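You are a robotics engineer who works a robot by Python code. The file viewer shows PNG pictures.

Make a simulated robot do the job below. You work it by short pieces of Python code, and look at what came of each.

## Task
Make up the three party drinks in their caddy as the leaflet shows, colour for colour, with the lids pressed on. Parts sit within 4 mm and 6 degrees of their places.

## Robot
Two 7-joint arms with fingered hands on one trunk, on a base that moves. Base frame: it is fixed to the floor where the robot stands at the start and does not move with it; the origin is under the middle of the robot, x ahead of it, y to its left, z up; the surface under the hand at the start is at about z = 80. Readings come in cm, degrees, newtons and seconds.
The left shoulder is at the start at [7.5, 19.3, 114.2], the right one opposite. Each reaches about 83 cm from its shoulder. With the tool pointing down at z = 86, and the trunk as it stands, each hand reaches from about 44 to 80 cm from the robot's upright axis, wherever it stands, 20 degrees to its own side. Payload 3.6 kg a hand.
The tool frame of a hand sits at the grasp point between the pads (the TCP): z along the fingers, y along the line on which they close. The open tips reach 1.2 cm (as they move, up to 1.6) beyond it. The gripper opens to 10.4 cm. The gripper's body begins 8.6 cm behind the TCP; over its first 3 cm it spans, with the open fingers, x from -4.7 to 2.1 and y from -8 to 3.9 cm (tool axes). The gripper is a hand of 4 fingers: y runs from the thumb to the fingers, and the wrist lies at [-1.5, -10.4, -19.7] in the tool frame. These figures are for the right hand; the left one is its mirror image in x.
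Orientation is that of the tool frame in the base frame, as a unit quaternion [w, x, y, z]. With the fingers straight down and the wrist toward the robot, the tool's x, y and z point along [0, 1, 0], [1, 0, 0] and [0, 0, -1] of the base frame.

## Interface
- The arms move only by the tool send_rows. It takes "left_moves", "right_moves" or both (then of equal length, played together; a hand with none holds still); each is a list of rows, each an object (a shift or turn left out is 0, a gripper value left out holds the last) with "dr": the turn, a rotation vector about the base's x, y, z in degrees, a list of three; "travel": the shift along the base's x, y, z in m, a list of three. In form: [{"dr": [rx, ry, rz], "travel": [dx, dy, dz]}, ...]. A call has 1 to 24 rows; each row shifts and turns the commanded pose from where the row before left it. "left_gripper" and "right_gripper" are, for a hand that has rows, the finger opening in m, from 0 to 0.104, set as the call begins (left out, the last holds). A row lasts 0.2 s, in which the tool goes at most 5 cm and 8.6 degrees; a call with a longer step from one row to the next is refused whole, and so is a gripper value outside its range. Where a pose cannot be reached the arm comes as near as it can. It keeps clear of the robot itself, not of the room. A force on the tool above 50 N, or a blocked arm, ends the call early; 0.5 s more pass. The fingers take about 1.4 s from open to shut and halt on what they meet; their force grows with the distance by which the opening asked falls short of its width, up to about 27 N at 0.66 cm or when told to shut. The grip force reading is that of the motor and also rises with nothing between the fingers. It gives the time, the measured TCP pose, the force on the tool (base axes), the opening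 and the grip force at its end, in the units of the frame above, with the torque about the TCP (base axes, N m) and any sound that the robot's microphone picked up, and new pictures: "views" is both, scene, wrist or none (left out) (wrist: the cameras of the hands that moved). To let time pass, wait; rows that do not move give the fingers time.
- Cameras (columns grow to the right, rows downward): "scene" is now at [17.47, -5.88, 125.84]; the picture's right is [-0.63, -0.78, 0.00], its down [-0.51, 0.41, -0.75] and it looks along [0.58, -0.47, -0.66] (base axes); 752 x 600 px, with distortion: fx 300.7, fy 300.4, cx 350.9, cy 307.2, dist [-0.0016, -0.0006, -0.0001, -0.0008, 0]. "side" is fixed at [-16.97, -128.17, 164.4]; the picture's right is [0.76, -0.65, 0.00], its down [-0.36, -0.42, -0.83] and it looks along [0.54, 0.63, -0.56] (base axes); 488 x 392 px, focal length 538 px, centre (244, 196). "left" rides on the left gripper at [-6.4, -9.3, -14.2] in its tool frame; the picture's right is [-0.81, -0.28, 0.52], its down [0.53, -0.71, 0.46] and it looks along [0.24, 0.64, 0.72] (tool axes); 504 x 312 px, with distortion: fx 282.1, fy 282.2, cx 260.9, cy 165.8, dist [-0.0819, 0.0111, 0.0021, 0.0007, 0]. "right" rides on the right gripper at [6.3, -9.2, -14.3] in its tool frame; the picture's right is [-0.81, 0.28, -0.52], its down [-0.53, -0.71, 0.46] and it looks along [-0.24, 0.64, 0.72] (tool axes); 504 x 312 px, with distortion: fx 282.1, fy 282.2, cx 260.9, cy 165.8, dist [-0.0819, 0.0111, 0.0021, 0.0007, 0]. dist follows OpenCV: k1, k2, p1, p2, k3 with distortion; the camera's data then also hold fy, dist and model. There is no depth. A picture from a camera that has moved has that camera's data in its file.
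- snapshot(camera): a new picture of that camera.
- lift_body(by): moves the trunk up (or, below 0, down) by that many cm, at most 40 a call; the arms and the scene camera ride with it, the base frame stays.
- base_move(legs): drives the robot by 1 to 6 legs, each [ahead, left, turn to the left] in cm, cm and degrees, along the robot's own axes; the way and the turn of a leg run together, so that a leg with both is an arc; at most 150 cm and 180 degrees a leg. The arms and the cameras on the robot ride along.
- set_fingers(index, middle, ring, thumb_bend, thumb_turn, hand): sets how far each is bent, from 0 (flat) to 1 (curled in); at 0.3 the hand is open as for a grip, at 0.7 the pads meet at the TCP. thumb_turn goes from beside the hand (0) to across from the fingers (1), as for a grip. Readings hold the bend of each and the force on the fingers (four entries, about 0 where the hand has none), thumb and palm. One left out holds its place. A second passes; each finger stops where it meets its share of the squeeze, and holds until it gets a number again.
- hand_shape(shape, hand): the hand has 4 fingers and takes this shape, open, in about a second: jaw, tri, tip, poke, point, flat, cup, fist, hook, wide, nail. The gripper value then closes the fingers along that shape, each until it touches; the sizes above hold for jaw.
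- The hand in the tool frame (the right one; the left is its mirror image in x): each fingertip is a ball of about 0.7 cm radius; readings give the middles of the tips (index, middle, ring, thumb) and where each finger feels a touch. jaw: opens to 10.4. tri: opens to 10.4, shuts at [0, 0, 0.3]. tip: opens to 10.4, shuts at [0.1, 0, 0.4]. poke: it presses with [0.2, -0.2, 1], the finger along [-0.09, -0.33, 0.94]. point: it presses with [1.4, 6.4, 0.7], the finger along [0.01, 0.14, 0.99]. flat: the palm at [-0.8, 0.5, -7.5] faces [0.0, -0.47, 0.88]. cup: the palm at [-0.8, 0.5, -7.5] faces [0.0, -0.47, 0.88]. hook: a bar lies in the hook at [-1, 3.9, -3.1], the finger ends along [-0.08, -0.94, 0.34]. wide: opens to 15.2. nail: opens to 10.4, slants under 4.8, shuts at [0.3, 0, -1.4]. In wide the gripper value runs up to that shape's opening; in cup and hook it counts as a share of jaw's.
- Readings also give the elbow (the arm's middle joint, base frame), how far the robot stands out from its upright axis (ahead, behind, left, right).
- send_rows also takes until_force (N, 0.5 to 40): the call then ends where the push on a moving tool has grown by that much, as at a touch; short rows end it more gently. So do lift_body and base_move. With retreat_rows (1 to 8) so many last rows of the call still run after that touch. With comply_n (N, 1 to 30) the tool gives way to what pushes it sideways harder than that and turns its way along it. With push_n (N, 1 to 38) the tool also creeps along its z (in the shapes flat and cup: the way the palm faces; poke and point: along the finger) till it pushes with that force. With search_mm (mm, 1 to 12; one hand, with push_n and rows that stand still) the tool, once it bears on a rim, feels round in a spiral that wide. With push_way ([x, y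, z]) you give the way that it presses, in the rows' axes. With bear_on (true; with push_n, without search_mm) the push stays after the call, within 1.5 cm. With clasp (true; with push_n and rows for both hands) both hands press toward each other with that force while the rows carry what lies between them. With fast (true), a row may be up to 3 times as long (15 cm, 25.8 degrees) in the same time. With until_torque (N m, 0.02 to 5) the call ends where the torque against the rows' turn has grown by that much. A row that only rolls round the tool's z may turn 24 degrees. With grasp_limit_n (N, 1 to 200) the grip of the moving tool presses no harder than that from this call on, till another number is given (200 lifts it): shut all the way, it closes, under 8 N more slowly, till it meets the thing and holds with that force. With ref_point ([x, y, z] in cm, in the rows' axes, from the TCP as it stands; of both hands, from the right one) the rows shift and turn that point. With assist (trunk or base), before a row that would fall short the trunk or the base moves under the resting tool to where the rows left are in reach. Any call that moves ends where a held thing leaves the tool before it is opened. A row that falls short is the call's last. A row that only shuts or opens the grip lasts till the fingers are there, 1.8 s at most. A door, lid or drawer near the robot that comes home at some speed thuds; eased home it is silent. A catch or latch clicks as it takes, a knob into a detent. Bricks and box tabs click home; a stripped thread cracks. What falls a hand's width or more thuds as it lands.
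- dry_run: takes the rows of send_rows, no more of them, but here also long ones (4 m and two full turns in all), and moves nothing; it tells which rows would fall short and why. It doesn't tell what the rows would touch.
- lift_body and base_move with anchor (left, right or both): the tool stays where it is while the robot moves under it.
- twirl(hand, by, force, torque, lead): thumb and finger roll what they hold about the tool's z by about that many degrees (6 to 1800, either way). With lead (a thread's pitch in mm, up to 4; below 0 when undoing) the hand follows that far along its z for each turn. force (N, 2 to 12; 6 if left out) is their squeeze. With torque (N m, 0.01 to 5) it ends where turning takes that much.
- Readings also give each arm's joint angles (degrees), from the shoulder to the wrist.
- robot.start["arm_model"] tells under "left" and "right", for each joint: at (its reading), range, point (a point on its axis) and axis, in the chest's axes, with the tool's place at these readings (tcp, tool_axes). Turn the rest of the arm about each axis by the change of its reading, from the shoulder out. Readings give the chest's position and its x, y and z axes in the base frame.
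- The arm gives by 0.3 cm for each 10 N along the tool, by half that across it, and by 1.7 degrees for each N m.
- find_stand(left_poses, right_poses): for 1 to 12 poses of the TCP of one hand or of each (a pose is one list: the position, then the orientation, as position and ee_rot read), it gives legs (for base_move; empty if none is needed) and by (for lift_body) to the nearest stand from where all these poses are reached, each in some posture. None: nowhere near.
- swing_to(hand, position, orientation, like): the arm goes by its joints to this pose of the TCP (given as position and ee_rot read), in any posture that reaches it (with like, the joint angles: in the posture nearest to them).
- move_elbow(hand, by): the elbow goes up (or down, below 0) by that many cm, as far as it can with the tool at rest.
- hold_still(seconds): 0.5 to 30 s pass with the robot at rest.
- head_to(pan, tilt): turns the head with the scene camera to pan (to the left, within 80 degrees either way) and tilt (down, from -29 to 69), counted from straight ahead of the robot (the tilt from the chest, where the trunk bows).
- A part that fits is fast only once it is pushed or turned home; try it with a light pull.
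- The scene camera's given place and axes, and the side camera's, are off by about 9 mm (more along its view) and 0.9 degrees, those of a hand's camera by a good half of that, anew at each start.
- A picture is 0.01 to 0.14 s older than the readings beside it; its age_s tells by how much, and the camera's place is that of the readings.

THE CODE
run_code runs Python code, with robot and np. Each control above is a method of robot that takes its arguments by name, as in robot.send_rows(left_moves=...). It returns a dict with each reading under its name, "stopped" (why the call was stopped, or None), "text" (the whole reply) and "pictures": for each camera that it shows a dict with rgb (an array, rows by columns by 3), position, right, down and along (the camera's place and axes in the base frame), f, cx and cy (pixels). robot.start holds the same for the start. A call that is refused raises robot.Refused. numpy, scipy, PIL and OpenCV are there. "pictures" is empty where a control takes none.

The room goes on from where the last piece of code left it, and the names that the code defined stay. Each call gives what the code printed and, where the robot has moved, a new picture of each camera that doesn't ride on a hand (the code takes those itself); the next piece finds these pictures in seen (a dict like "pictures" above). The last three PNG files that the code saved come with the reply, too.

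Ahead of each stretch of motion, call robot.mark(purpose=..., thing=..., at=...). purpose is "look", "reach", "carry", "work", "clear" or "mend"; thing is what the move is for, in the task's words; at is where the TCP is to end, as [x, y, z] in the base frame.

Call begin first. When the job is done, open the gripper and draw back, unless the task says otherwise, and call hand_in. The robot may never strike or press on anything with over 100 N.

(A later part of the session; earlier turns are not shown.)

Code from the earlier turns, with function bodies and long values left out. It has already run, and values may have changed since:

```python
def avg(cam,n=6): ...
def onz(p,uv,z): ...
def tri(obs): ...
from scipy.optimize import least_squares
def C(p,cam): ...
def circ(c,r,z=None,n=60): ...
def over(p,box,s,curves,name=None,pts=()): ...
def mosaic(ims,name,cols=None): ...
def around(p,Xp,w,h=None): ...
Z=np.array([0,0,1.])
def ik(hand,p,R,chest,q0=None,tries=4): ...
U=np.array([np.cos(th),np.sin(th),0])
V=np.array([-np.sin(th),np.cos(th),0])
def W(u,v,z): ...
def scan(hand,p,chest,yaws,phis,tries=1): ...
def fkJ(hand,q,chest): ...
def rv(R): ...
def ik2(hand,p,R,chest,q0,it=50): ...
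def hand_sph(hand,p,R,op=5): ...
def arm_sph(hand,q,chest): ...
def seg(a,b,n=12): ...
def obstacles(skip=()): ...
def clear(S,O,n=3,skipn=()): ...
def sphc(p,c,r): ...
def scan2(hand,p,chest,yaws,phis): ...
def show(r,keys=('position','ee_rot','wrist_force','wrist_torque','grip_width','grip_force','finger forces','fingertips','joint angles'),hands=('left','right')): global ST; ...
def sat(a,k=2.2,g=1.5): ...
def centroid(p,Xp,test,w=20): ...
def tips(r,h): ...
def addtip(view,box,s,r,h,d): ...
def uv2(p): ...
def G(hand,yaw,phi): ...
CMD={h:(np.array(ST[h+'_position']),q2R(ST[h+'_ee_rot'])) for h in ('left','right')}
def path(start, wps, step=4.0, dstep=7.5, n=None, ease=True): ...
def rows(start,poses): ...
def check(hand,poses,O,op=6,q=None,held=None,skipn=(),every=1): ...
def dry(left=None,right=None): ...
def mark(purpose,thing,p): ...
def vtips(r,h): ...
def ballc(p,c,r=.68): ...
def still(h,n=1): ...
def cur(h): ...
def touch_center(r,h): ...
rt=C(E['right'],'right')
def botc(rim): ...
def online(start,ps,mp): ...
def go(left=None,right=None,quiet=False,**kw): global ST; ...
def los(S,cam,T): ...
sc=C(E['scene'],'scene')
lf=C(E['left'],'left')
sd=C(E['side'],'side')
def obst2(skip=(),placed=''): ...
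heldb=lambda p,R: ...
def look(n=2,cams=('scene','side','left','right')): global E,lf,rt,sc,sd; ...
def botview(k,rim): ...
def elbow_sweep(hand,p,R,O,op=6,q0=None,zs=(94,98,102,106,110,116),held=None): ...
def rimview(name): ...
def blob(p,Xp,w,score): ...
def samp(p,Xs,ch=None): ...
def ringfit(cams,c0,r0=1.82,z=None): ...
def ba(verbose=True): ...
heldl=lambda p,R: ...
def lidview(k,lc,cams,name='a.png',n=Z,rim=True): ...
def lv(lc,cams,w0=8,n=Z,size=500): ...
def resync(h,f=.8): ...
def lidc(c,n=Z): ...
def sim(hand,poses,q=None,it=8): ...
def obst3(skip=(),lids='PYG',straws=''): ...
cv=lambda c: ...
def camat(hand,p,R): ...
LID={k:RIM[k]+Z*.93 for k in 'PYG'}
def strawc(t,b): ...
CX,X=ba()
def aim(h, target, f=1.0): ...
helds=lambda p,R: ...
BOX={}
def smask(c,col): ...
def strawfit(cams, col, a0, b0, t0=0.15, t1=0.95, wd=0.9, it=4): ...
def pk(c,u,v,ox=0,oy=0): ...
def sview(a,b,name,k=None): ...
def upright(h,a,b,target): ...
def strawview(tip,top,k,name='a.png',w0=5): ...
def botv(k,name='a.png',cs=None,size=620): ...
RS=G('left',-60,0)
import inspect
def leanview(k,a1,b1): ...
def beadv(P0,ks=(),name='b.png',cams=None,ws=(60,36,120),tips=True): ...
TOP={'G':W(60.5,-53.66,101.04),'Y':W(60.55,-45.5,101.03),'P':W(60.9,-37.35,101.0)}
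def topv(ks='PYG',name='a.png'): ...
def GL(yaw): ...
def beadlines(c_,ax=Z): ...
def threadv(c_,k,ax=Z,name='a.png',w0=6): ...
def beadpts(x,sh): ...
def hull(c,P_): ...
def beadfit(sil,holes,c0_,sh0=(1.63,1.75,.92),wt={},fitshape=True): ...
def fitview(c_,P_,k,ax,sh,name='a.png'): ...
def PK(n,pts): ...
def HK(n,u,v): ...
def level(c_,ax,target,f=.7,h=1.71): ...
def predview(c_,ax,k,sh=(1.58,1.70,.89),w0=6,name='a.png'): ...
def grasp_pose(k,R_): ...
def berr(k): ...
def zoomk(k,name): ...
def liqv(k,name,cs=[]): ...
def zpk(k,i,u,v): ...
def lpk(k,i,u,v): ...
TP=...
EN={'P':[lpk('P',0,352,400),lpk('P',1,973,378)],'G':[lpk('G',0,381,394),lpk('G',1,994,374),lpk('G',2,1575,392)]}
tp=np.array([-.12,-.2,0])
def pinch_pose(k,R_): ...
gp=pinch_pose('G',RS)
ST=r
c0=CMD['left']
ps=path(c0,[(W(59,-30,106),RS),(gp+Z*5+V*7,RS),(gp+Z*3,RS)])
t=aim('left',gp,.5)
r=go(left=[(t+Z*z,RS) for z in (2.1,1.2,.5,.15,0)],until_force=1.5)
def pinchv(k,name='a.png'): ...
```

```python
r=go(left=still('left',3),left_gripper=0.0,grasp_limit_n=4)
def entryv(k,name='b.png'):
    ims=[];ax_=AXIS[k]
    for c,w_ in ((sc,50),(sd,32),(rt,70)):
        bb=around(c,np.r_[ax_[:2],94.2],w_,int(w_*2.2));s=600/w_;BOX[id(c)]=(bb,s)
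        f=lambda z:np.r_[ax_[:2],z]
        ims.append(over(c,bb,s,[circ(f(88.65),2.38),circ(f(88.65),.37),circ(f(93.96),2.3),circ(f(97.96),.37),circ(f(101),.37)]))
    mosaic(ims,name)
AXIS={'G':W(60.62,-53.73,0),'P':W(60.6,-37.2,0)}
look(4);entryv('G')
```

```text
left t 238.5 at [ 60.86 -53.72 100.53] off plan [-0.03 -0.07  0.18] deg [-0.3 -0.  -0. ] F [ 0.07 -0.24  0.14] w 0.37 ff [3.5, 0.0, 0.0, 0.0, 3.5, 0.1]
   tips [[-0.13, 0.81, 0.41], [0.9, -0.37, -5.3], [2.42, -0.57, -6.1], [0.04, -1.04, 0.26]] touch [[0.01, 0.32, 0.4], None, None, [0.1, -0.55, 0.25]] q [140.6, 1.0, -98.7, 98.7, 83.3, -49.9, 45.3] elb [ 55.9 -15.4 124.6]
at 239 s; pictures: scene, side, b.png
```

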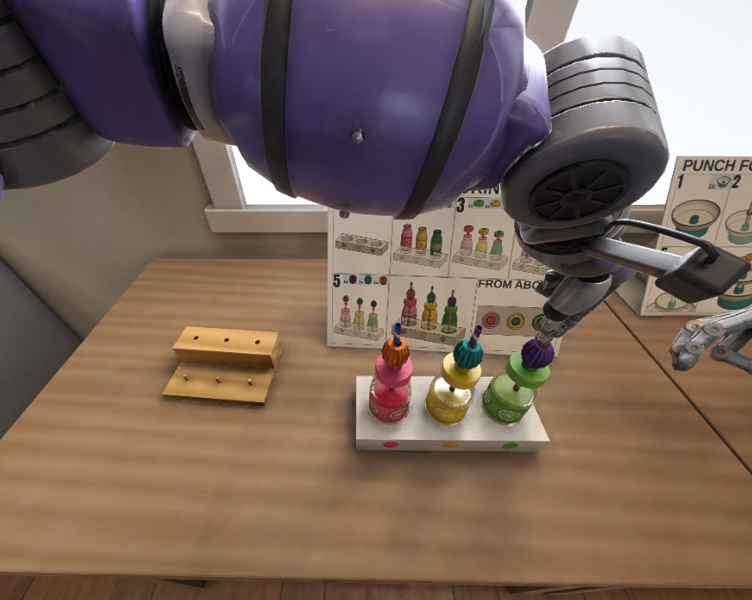

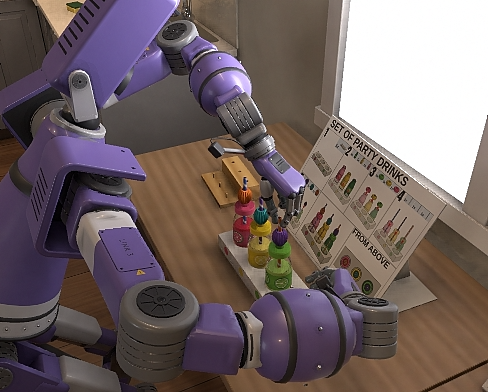

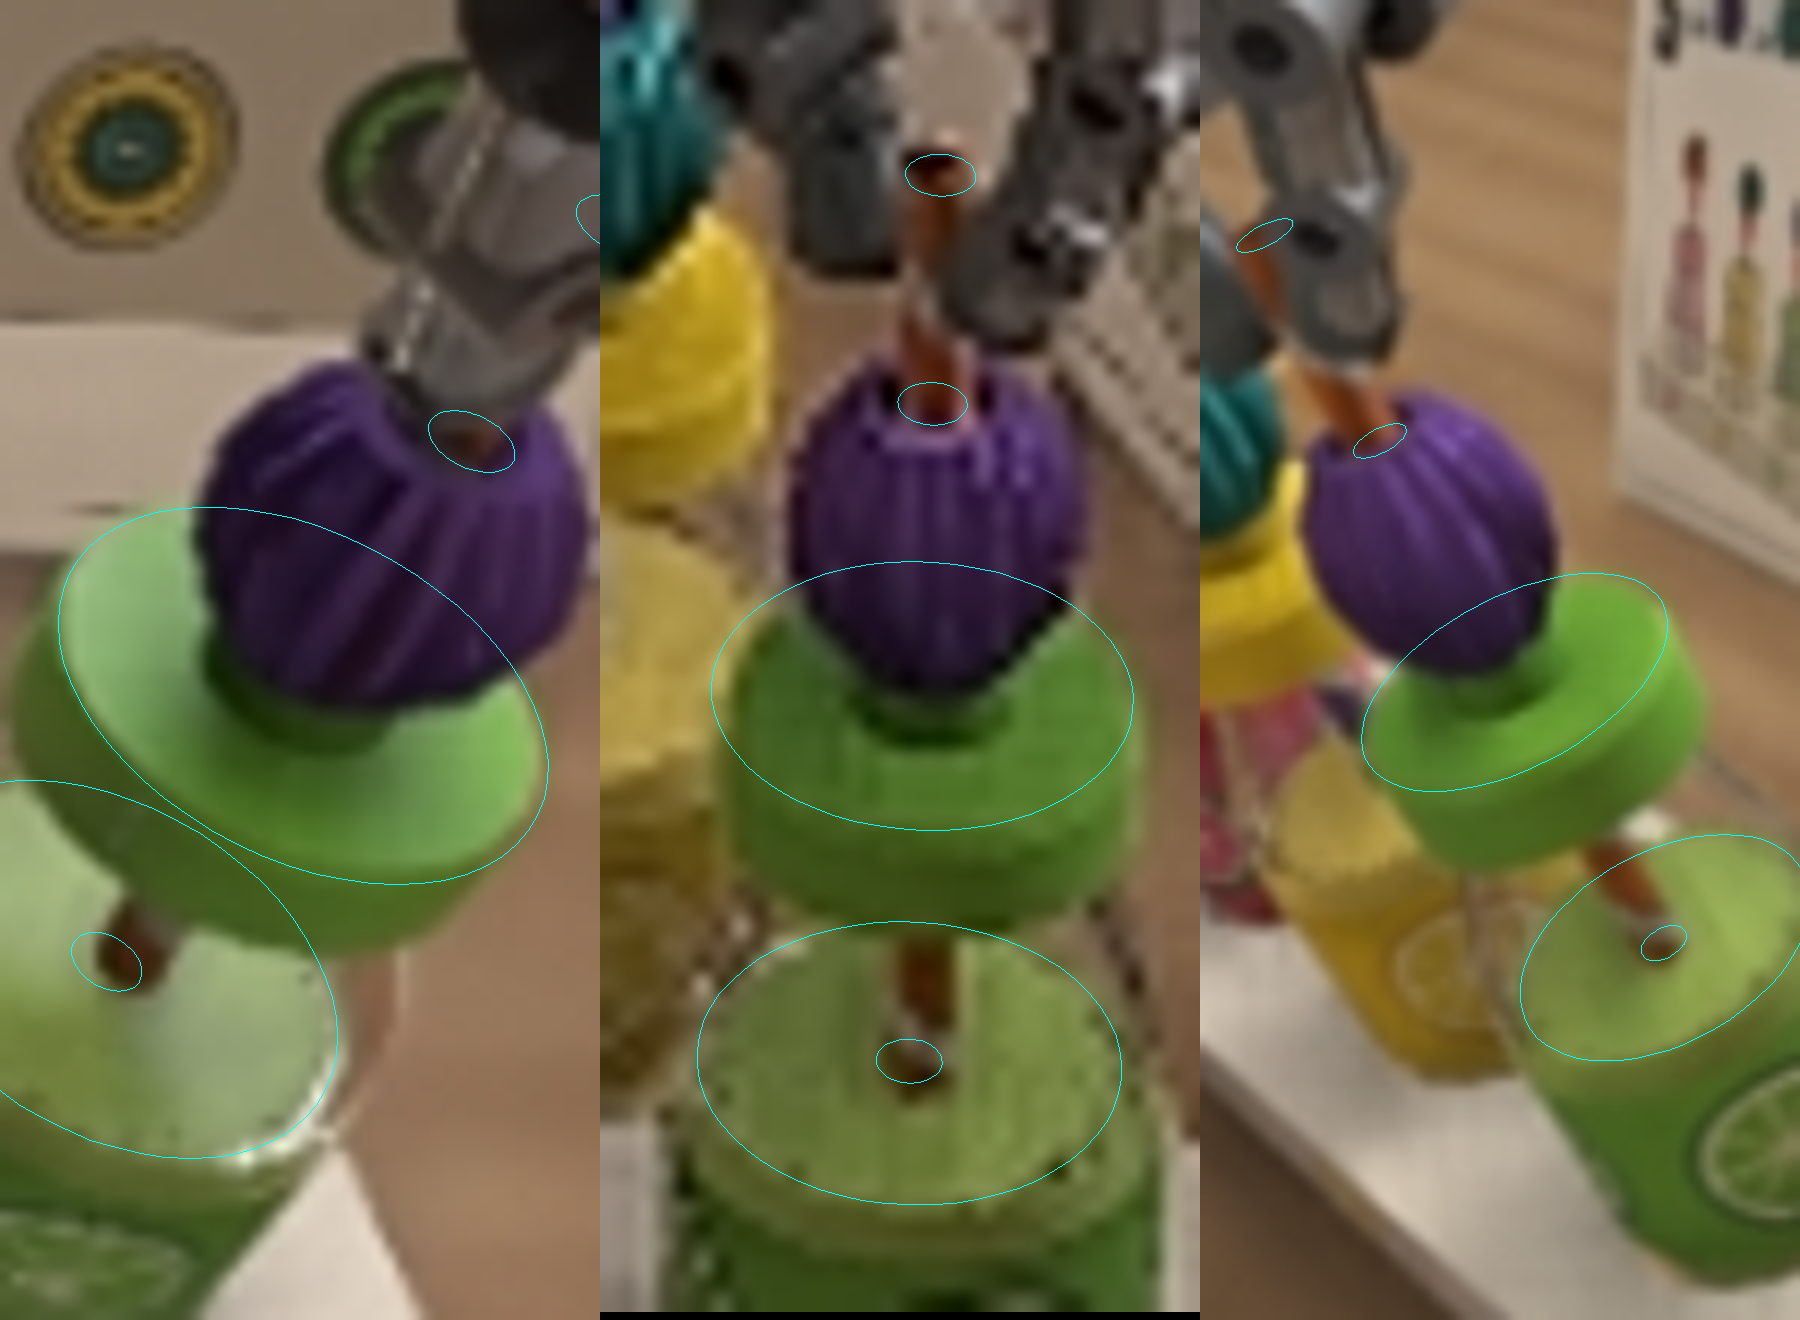

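```python
a1=W(60.66,-53.54,101.0);b1=W(60.56,-53.99,88.65)
w=upright('left',a1,b1,np.r_[AXIS['G'][:2],88.65]);print(uv2(w[0]-CMD['left'][0]))
c0=CMD['left']
mark('mend','orange straw',w[0])
r=go(left=[(c0[0]+Z*.3,c0[1]),(w[0]+Z*.4,w[1]),(w[0]+Z*.35,w[1])])
look(4);entryv('G')
```

```text
[-0.04 -0.17  0.  ]
left t 239.5 at [ 60.75 -53.85 100.71] off plan [-0.1  -0.04  0.  ] deg [-0.1 -0.2 -0. ] F [-0.35 -0.62  0.1 ] w 0.38 ff [3.4, 0.0, 0.0, 0.0, 3.4, 0.0]
   tips [[-0.13, 0.81, 0.41], [0.92, -0.29, -5.52], [2.57, -0.59, -6.2], [0.04, -1.04, 0.26]] touch [[0.05, 0.32, 0.41], None, None, [0.1, -0.38, 0.34]] q [141.5, -0.7, -98.4, 97.0, 85.1, -52.1, 43.9] elb [ 55.5 -16.  125. ]
at 240 s; pictures: scene, side, b.png
```

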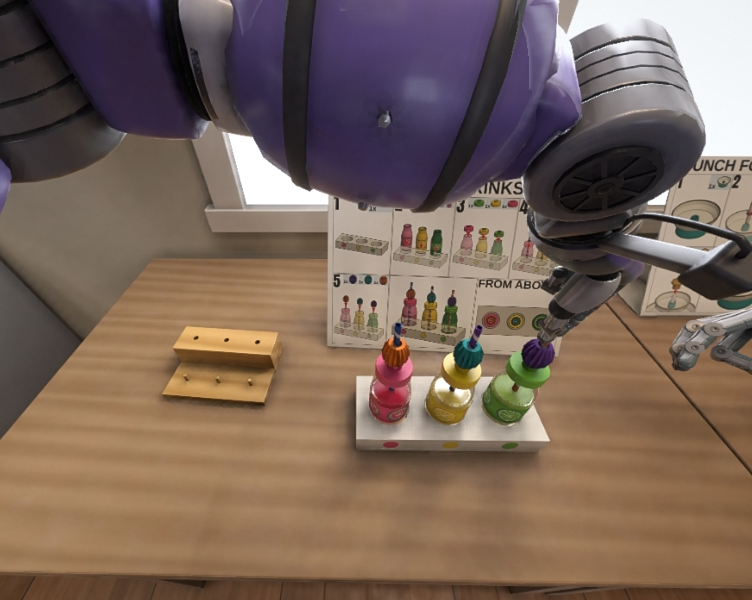

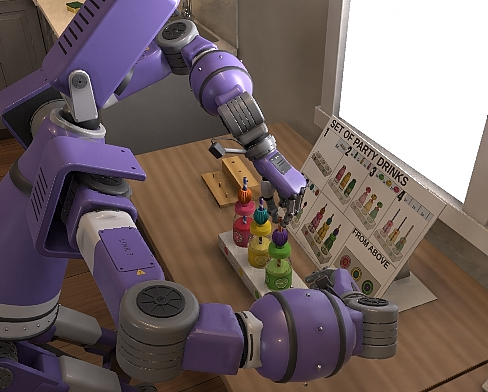

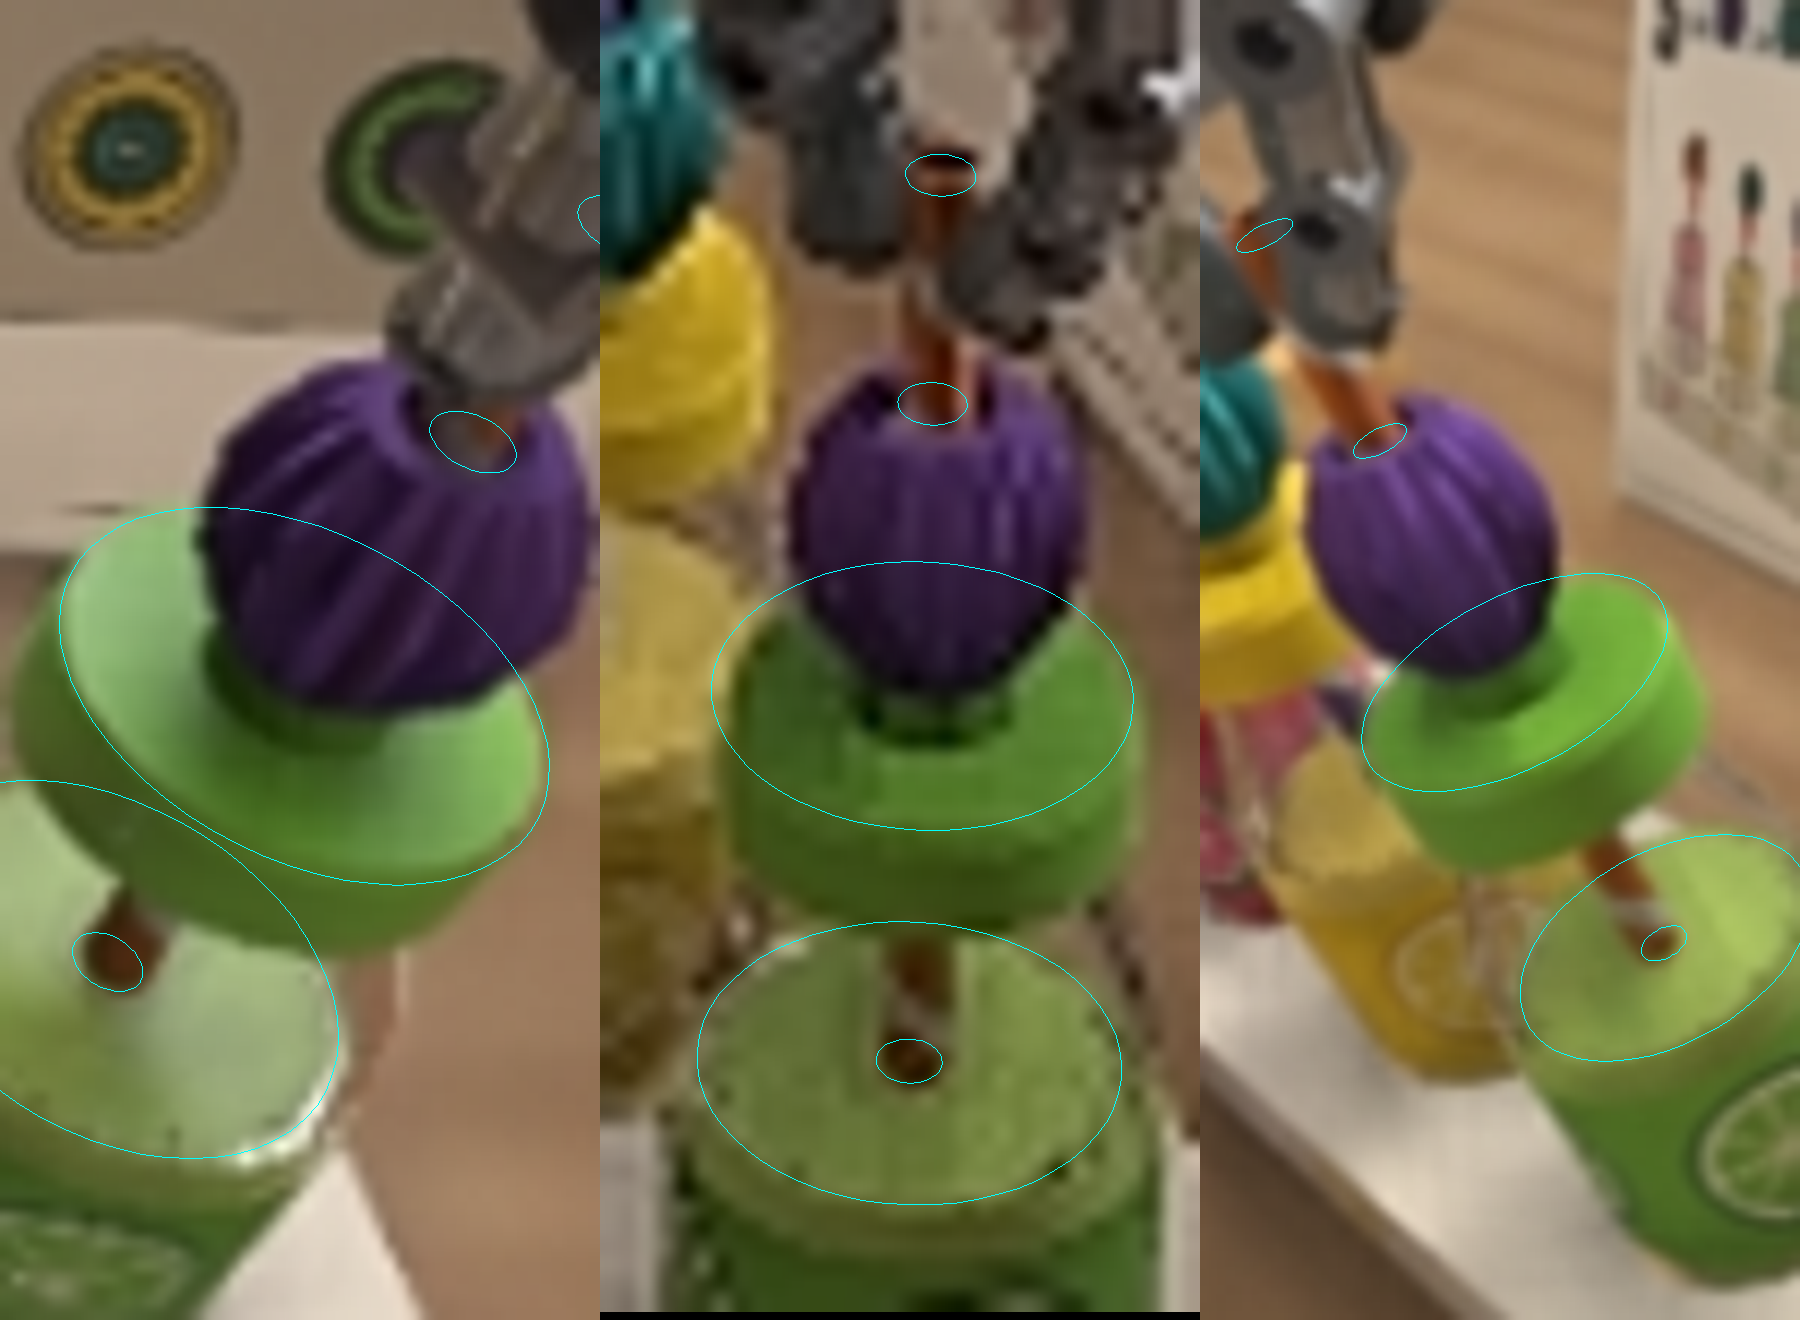

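```python
a1=np.r_[AXIS['G'][:2],101]+U*.04+V*.07;b1=np.r_[AXIS['G'][:2],88.65]-U*.13-V*.14
w=upright('left',a1,b1,np.r_[AXIS['G'][:2],88.65]);print(uv2(w[0]-CMD['left'][0]))
mark('mend','orange straw',w[0]-Z*.3)
r=go(left=[(w[0]+Z*.15,w[1]),(w[0]+Z*.1,w[1]),(w[0]-Z*.1,w[1]),(w[0]-Z*.25,w[1])])
look(4);entryv('G')
```

```text
[-0.04 -0.07  0.  ]
left t 240.6 at [ 60.91 -53.88 100.62] off plan [0.09 0.   0.16] deg [-0.1 -0.3  0.1] F [-0.15  0.17 -0.2 ] w 0.37 ff [3.3, 0.0, 0.0, 0.0, 3.3, 0.0]
   tips [[-0.13, 0.81, 0.41], [0.92, -0.29, -5.52], [2.57, -0.59, -6.2], [0.04, -1.04, 0.26]] touch [[0.03, 0.33, 0.39], None, None, [0.13, -0.51, 0.3]] q [141.9, -1.5, -98.8, 96.8, 84.4, -52.8, 44.2] elb [ 55.5 -16.8 125.1]
at 241 s; pictures: scene, side, b.png
```

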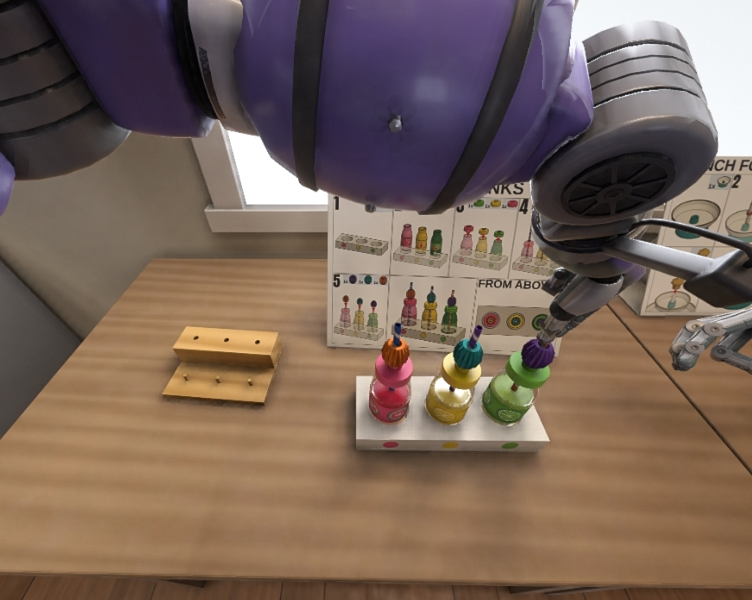

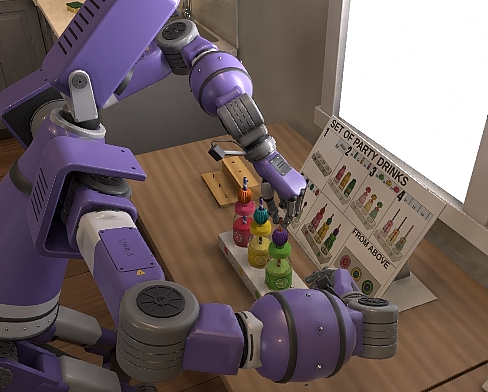

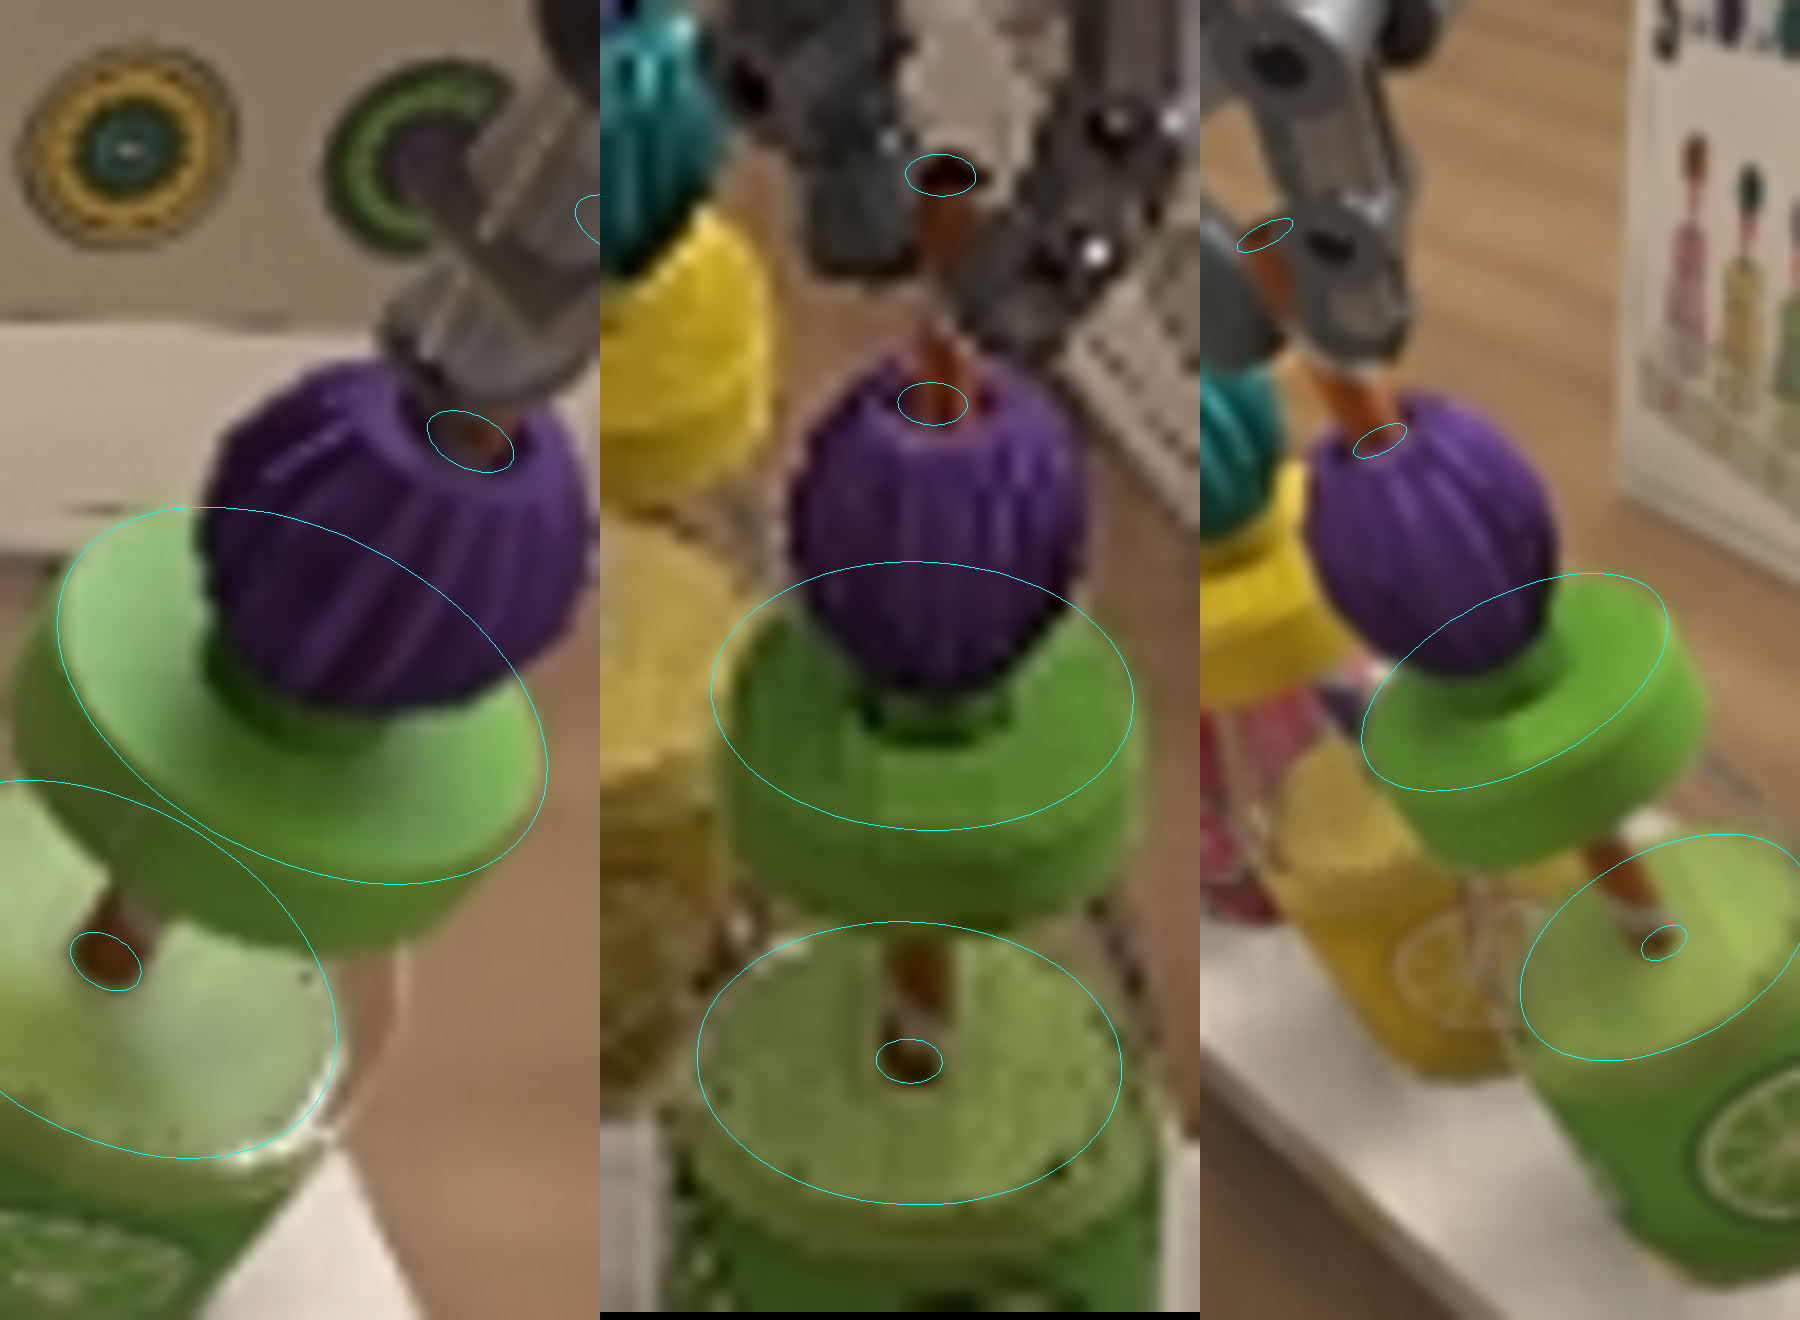

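```python
c0=CMD['left']
mark('clear','orange straw',c0[0]+Z*3.5)
r=go(left=still('left',2),left_gripper=.026)
gp=pinch_pose('P',RS)
if max(r['left_finger forces'])<.8:
    mark('mend','blue straw',gp)
    ps=path(c0,[(c0[0]+Z*3,c0[1]),(W(61,-47,104.8),RS),(gp+Z*4.2-V*3,RS),(gp+Z*2.6,RS)],step=3.2)
    ps+=[(gp+Z*z,RS) for z in (1.8,1.0,.4,.1,0)]
    r=go(left=ps)
look(4);pinchv('P');entryv('G')
```

```text
left t 242.5 at [ 60.91 -53.88 100.6 ] off plan [0.09 0.   0.14] deg [-0.1 -0.3  0.1] F [0.13 0.06 0.1 ] w 2.53 ff [0.1, 0.0, 0.0, 0.0, 0.0, 0.0]
   tips [[-0.09, 2.07, 0.36], [0.75, -0.44, -4.78], [2.47, -0.7, -5.43], [0.02, -2.06, 0.36]] touch None q [141.8, -1.5, -98.8, 96.8, 84.4, -52.7, 44.2] elb [ 55.5 -16.8 125.1]
left t 245.6 at [ 61.03 -37.16 100.3 ] off plan [-0.06 -0.08  0.05] deg [-0.2 -0.1  0.1] F [0.24 0.27 0.  ] w 2.53 ff [0.1, 0.1, 0.0, 0.1, 0.0, 0.0]
   tips [[-0.09, 2.07, 0.36], [0.75, -0.44, -4.78], [2.47, -0.7, -5.43], [0.02, -2.06, 0.36]] touch None q [139.8, 31.8, -99.8, 121.8, 83.9, -49.9, 35.8] elb [ 52.5   1.2 123.2]
pinch centre [ 60.83 -37.05  99.97] top [ 60.93 -36.93 100.99]
at 246 s; pictures: scene, side, a.png, b.png
```

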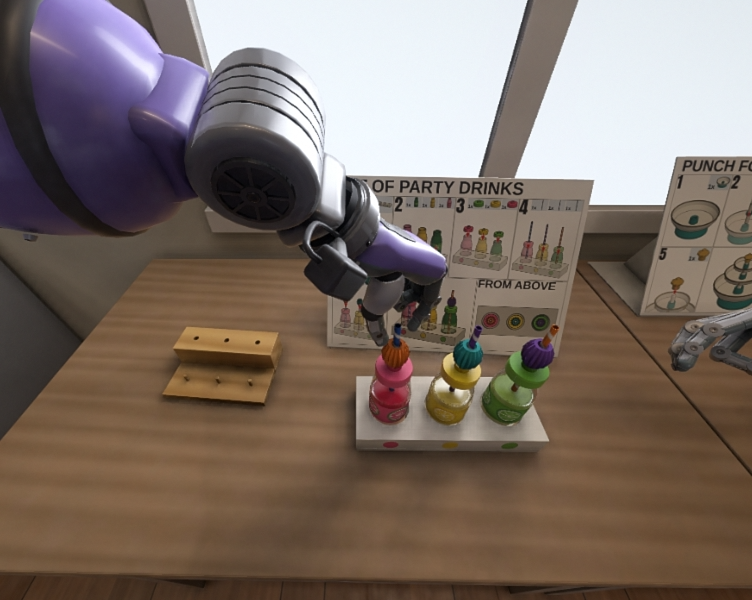

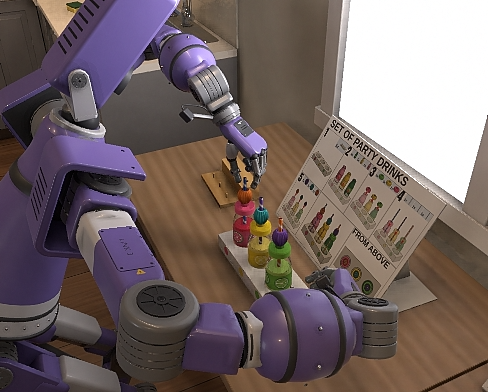

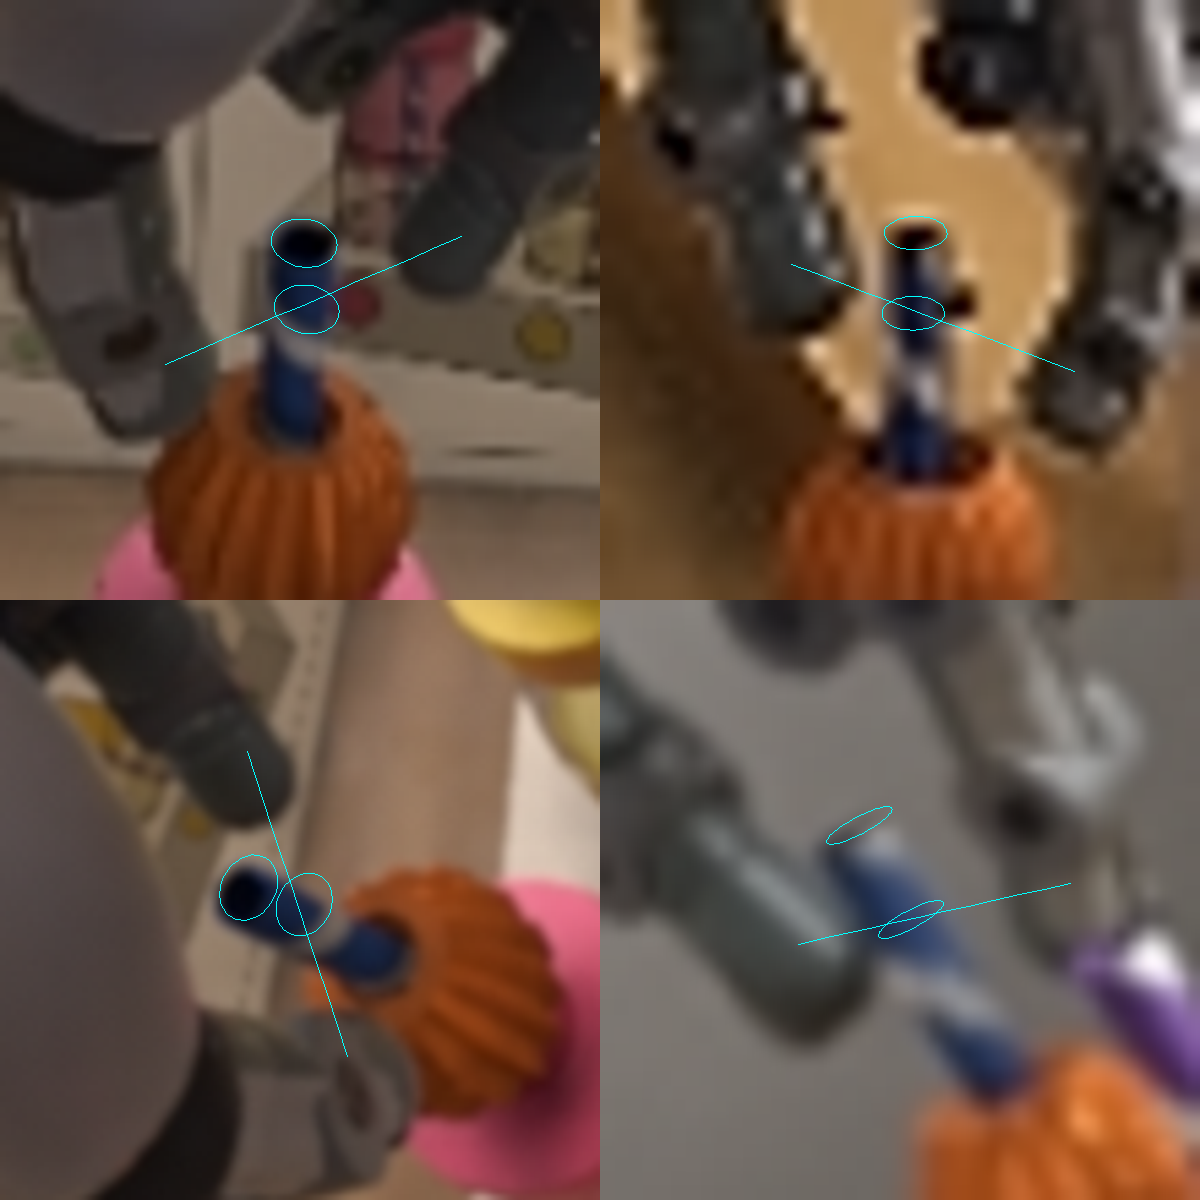

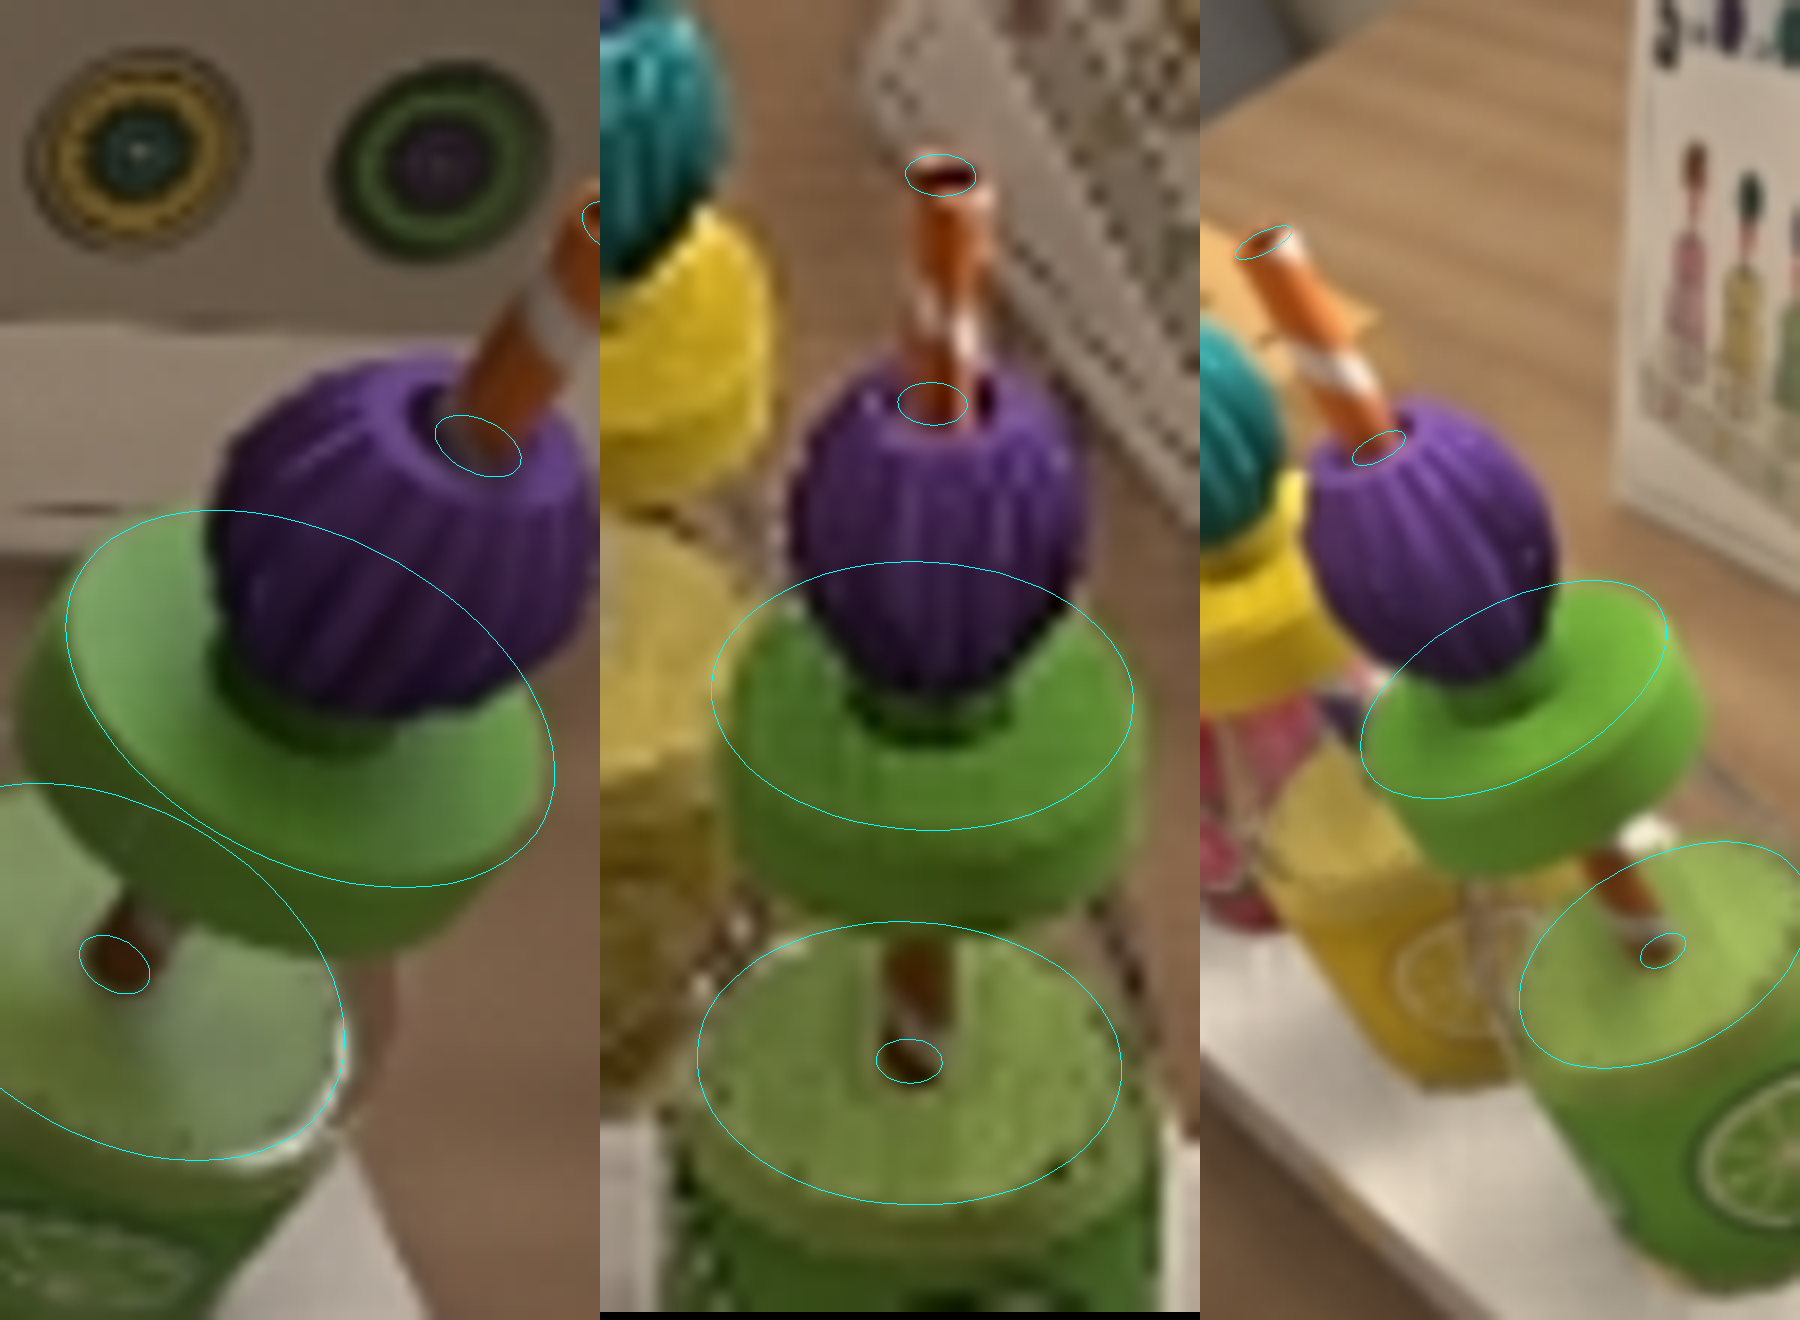

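```python
r=go(left=still('left',3),left_gripper=0.0,grasp_limit_n=4)
look(4);entryv('P')
```

```text
left t 247.3 at [ 61.05 -37.16 100.34] off plan [-0.04 -0.07  0.09] deg [-0.2 -0.1  0.1] F [ 0.09 -0.14  0.2 ] w 0.02 ff [5.0, 0.0, 0.0, 0.1, 5.0, 0.1]
   tips [[0.0, 0.76, 0.53], [0.76, -0.3, -5.27], [2.49, -0.66, -6.08], [0.05, -0.92, 0.32]] touch [[-0.21, 0.44, 0.59], None, None, [-0.25, -0.34, 0.32]] q [139.9, 31.9, -99.7, 121.8, 83.9, -50.0, 35.8] elb [ 52.5   1.2 123.2]
at 247 s; pictures: scene, side, b.png
```

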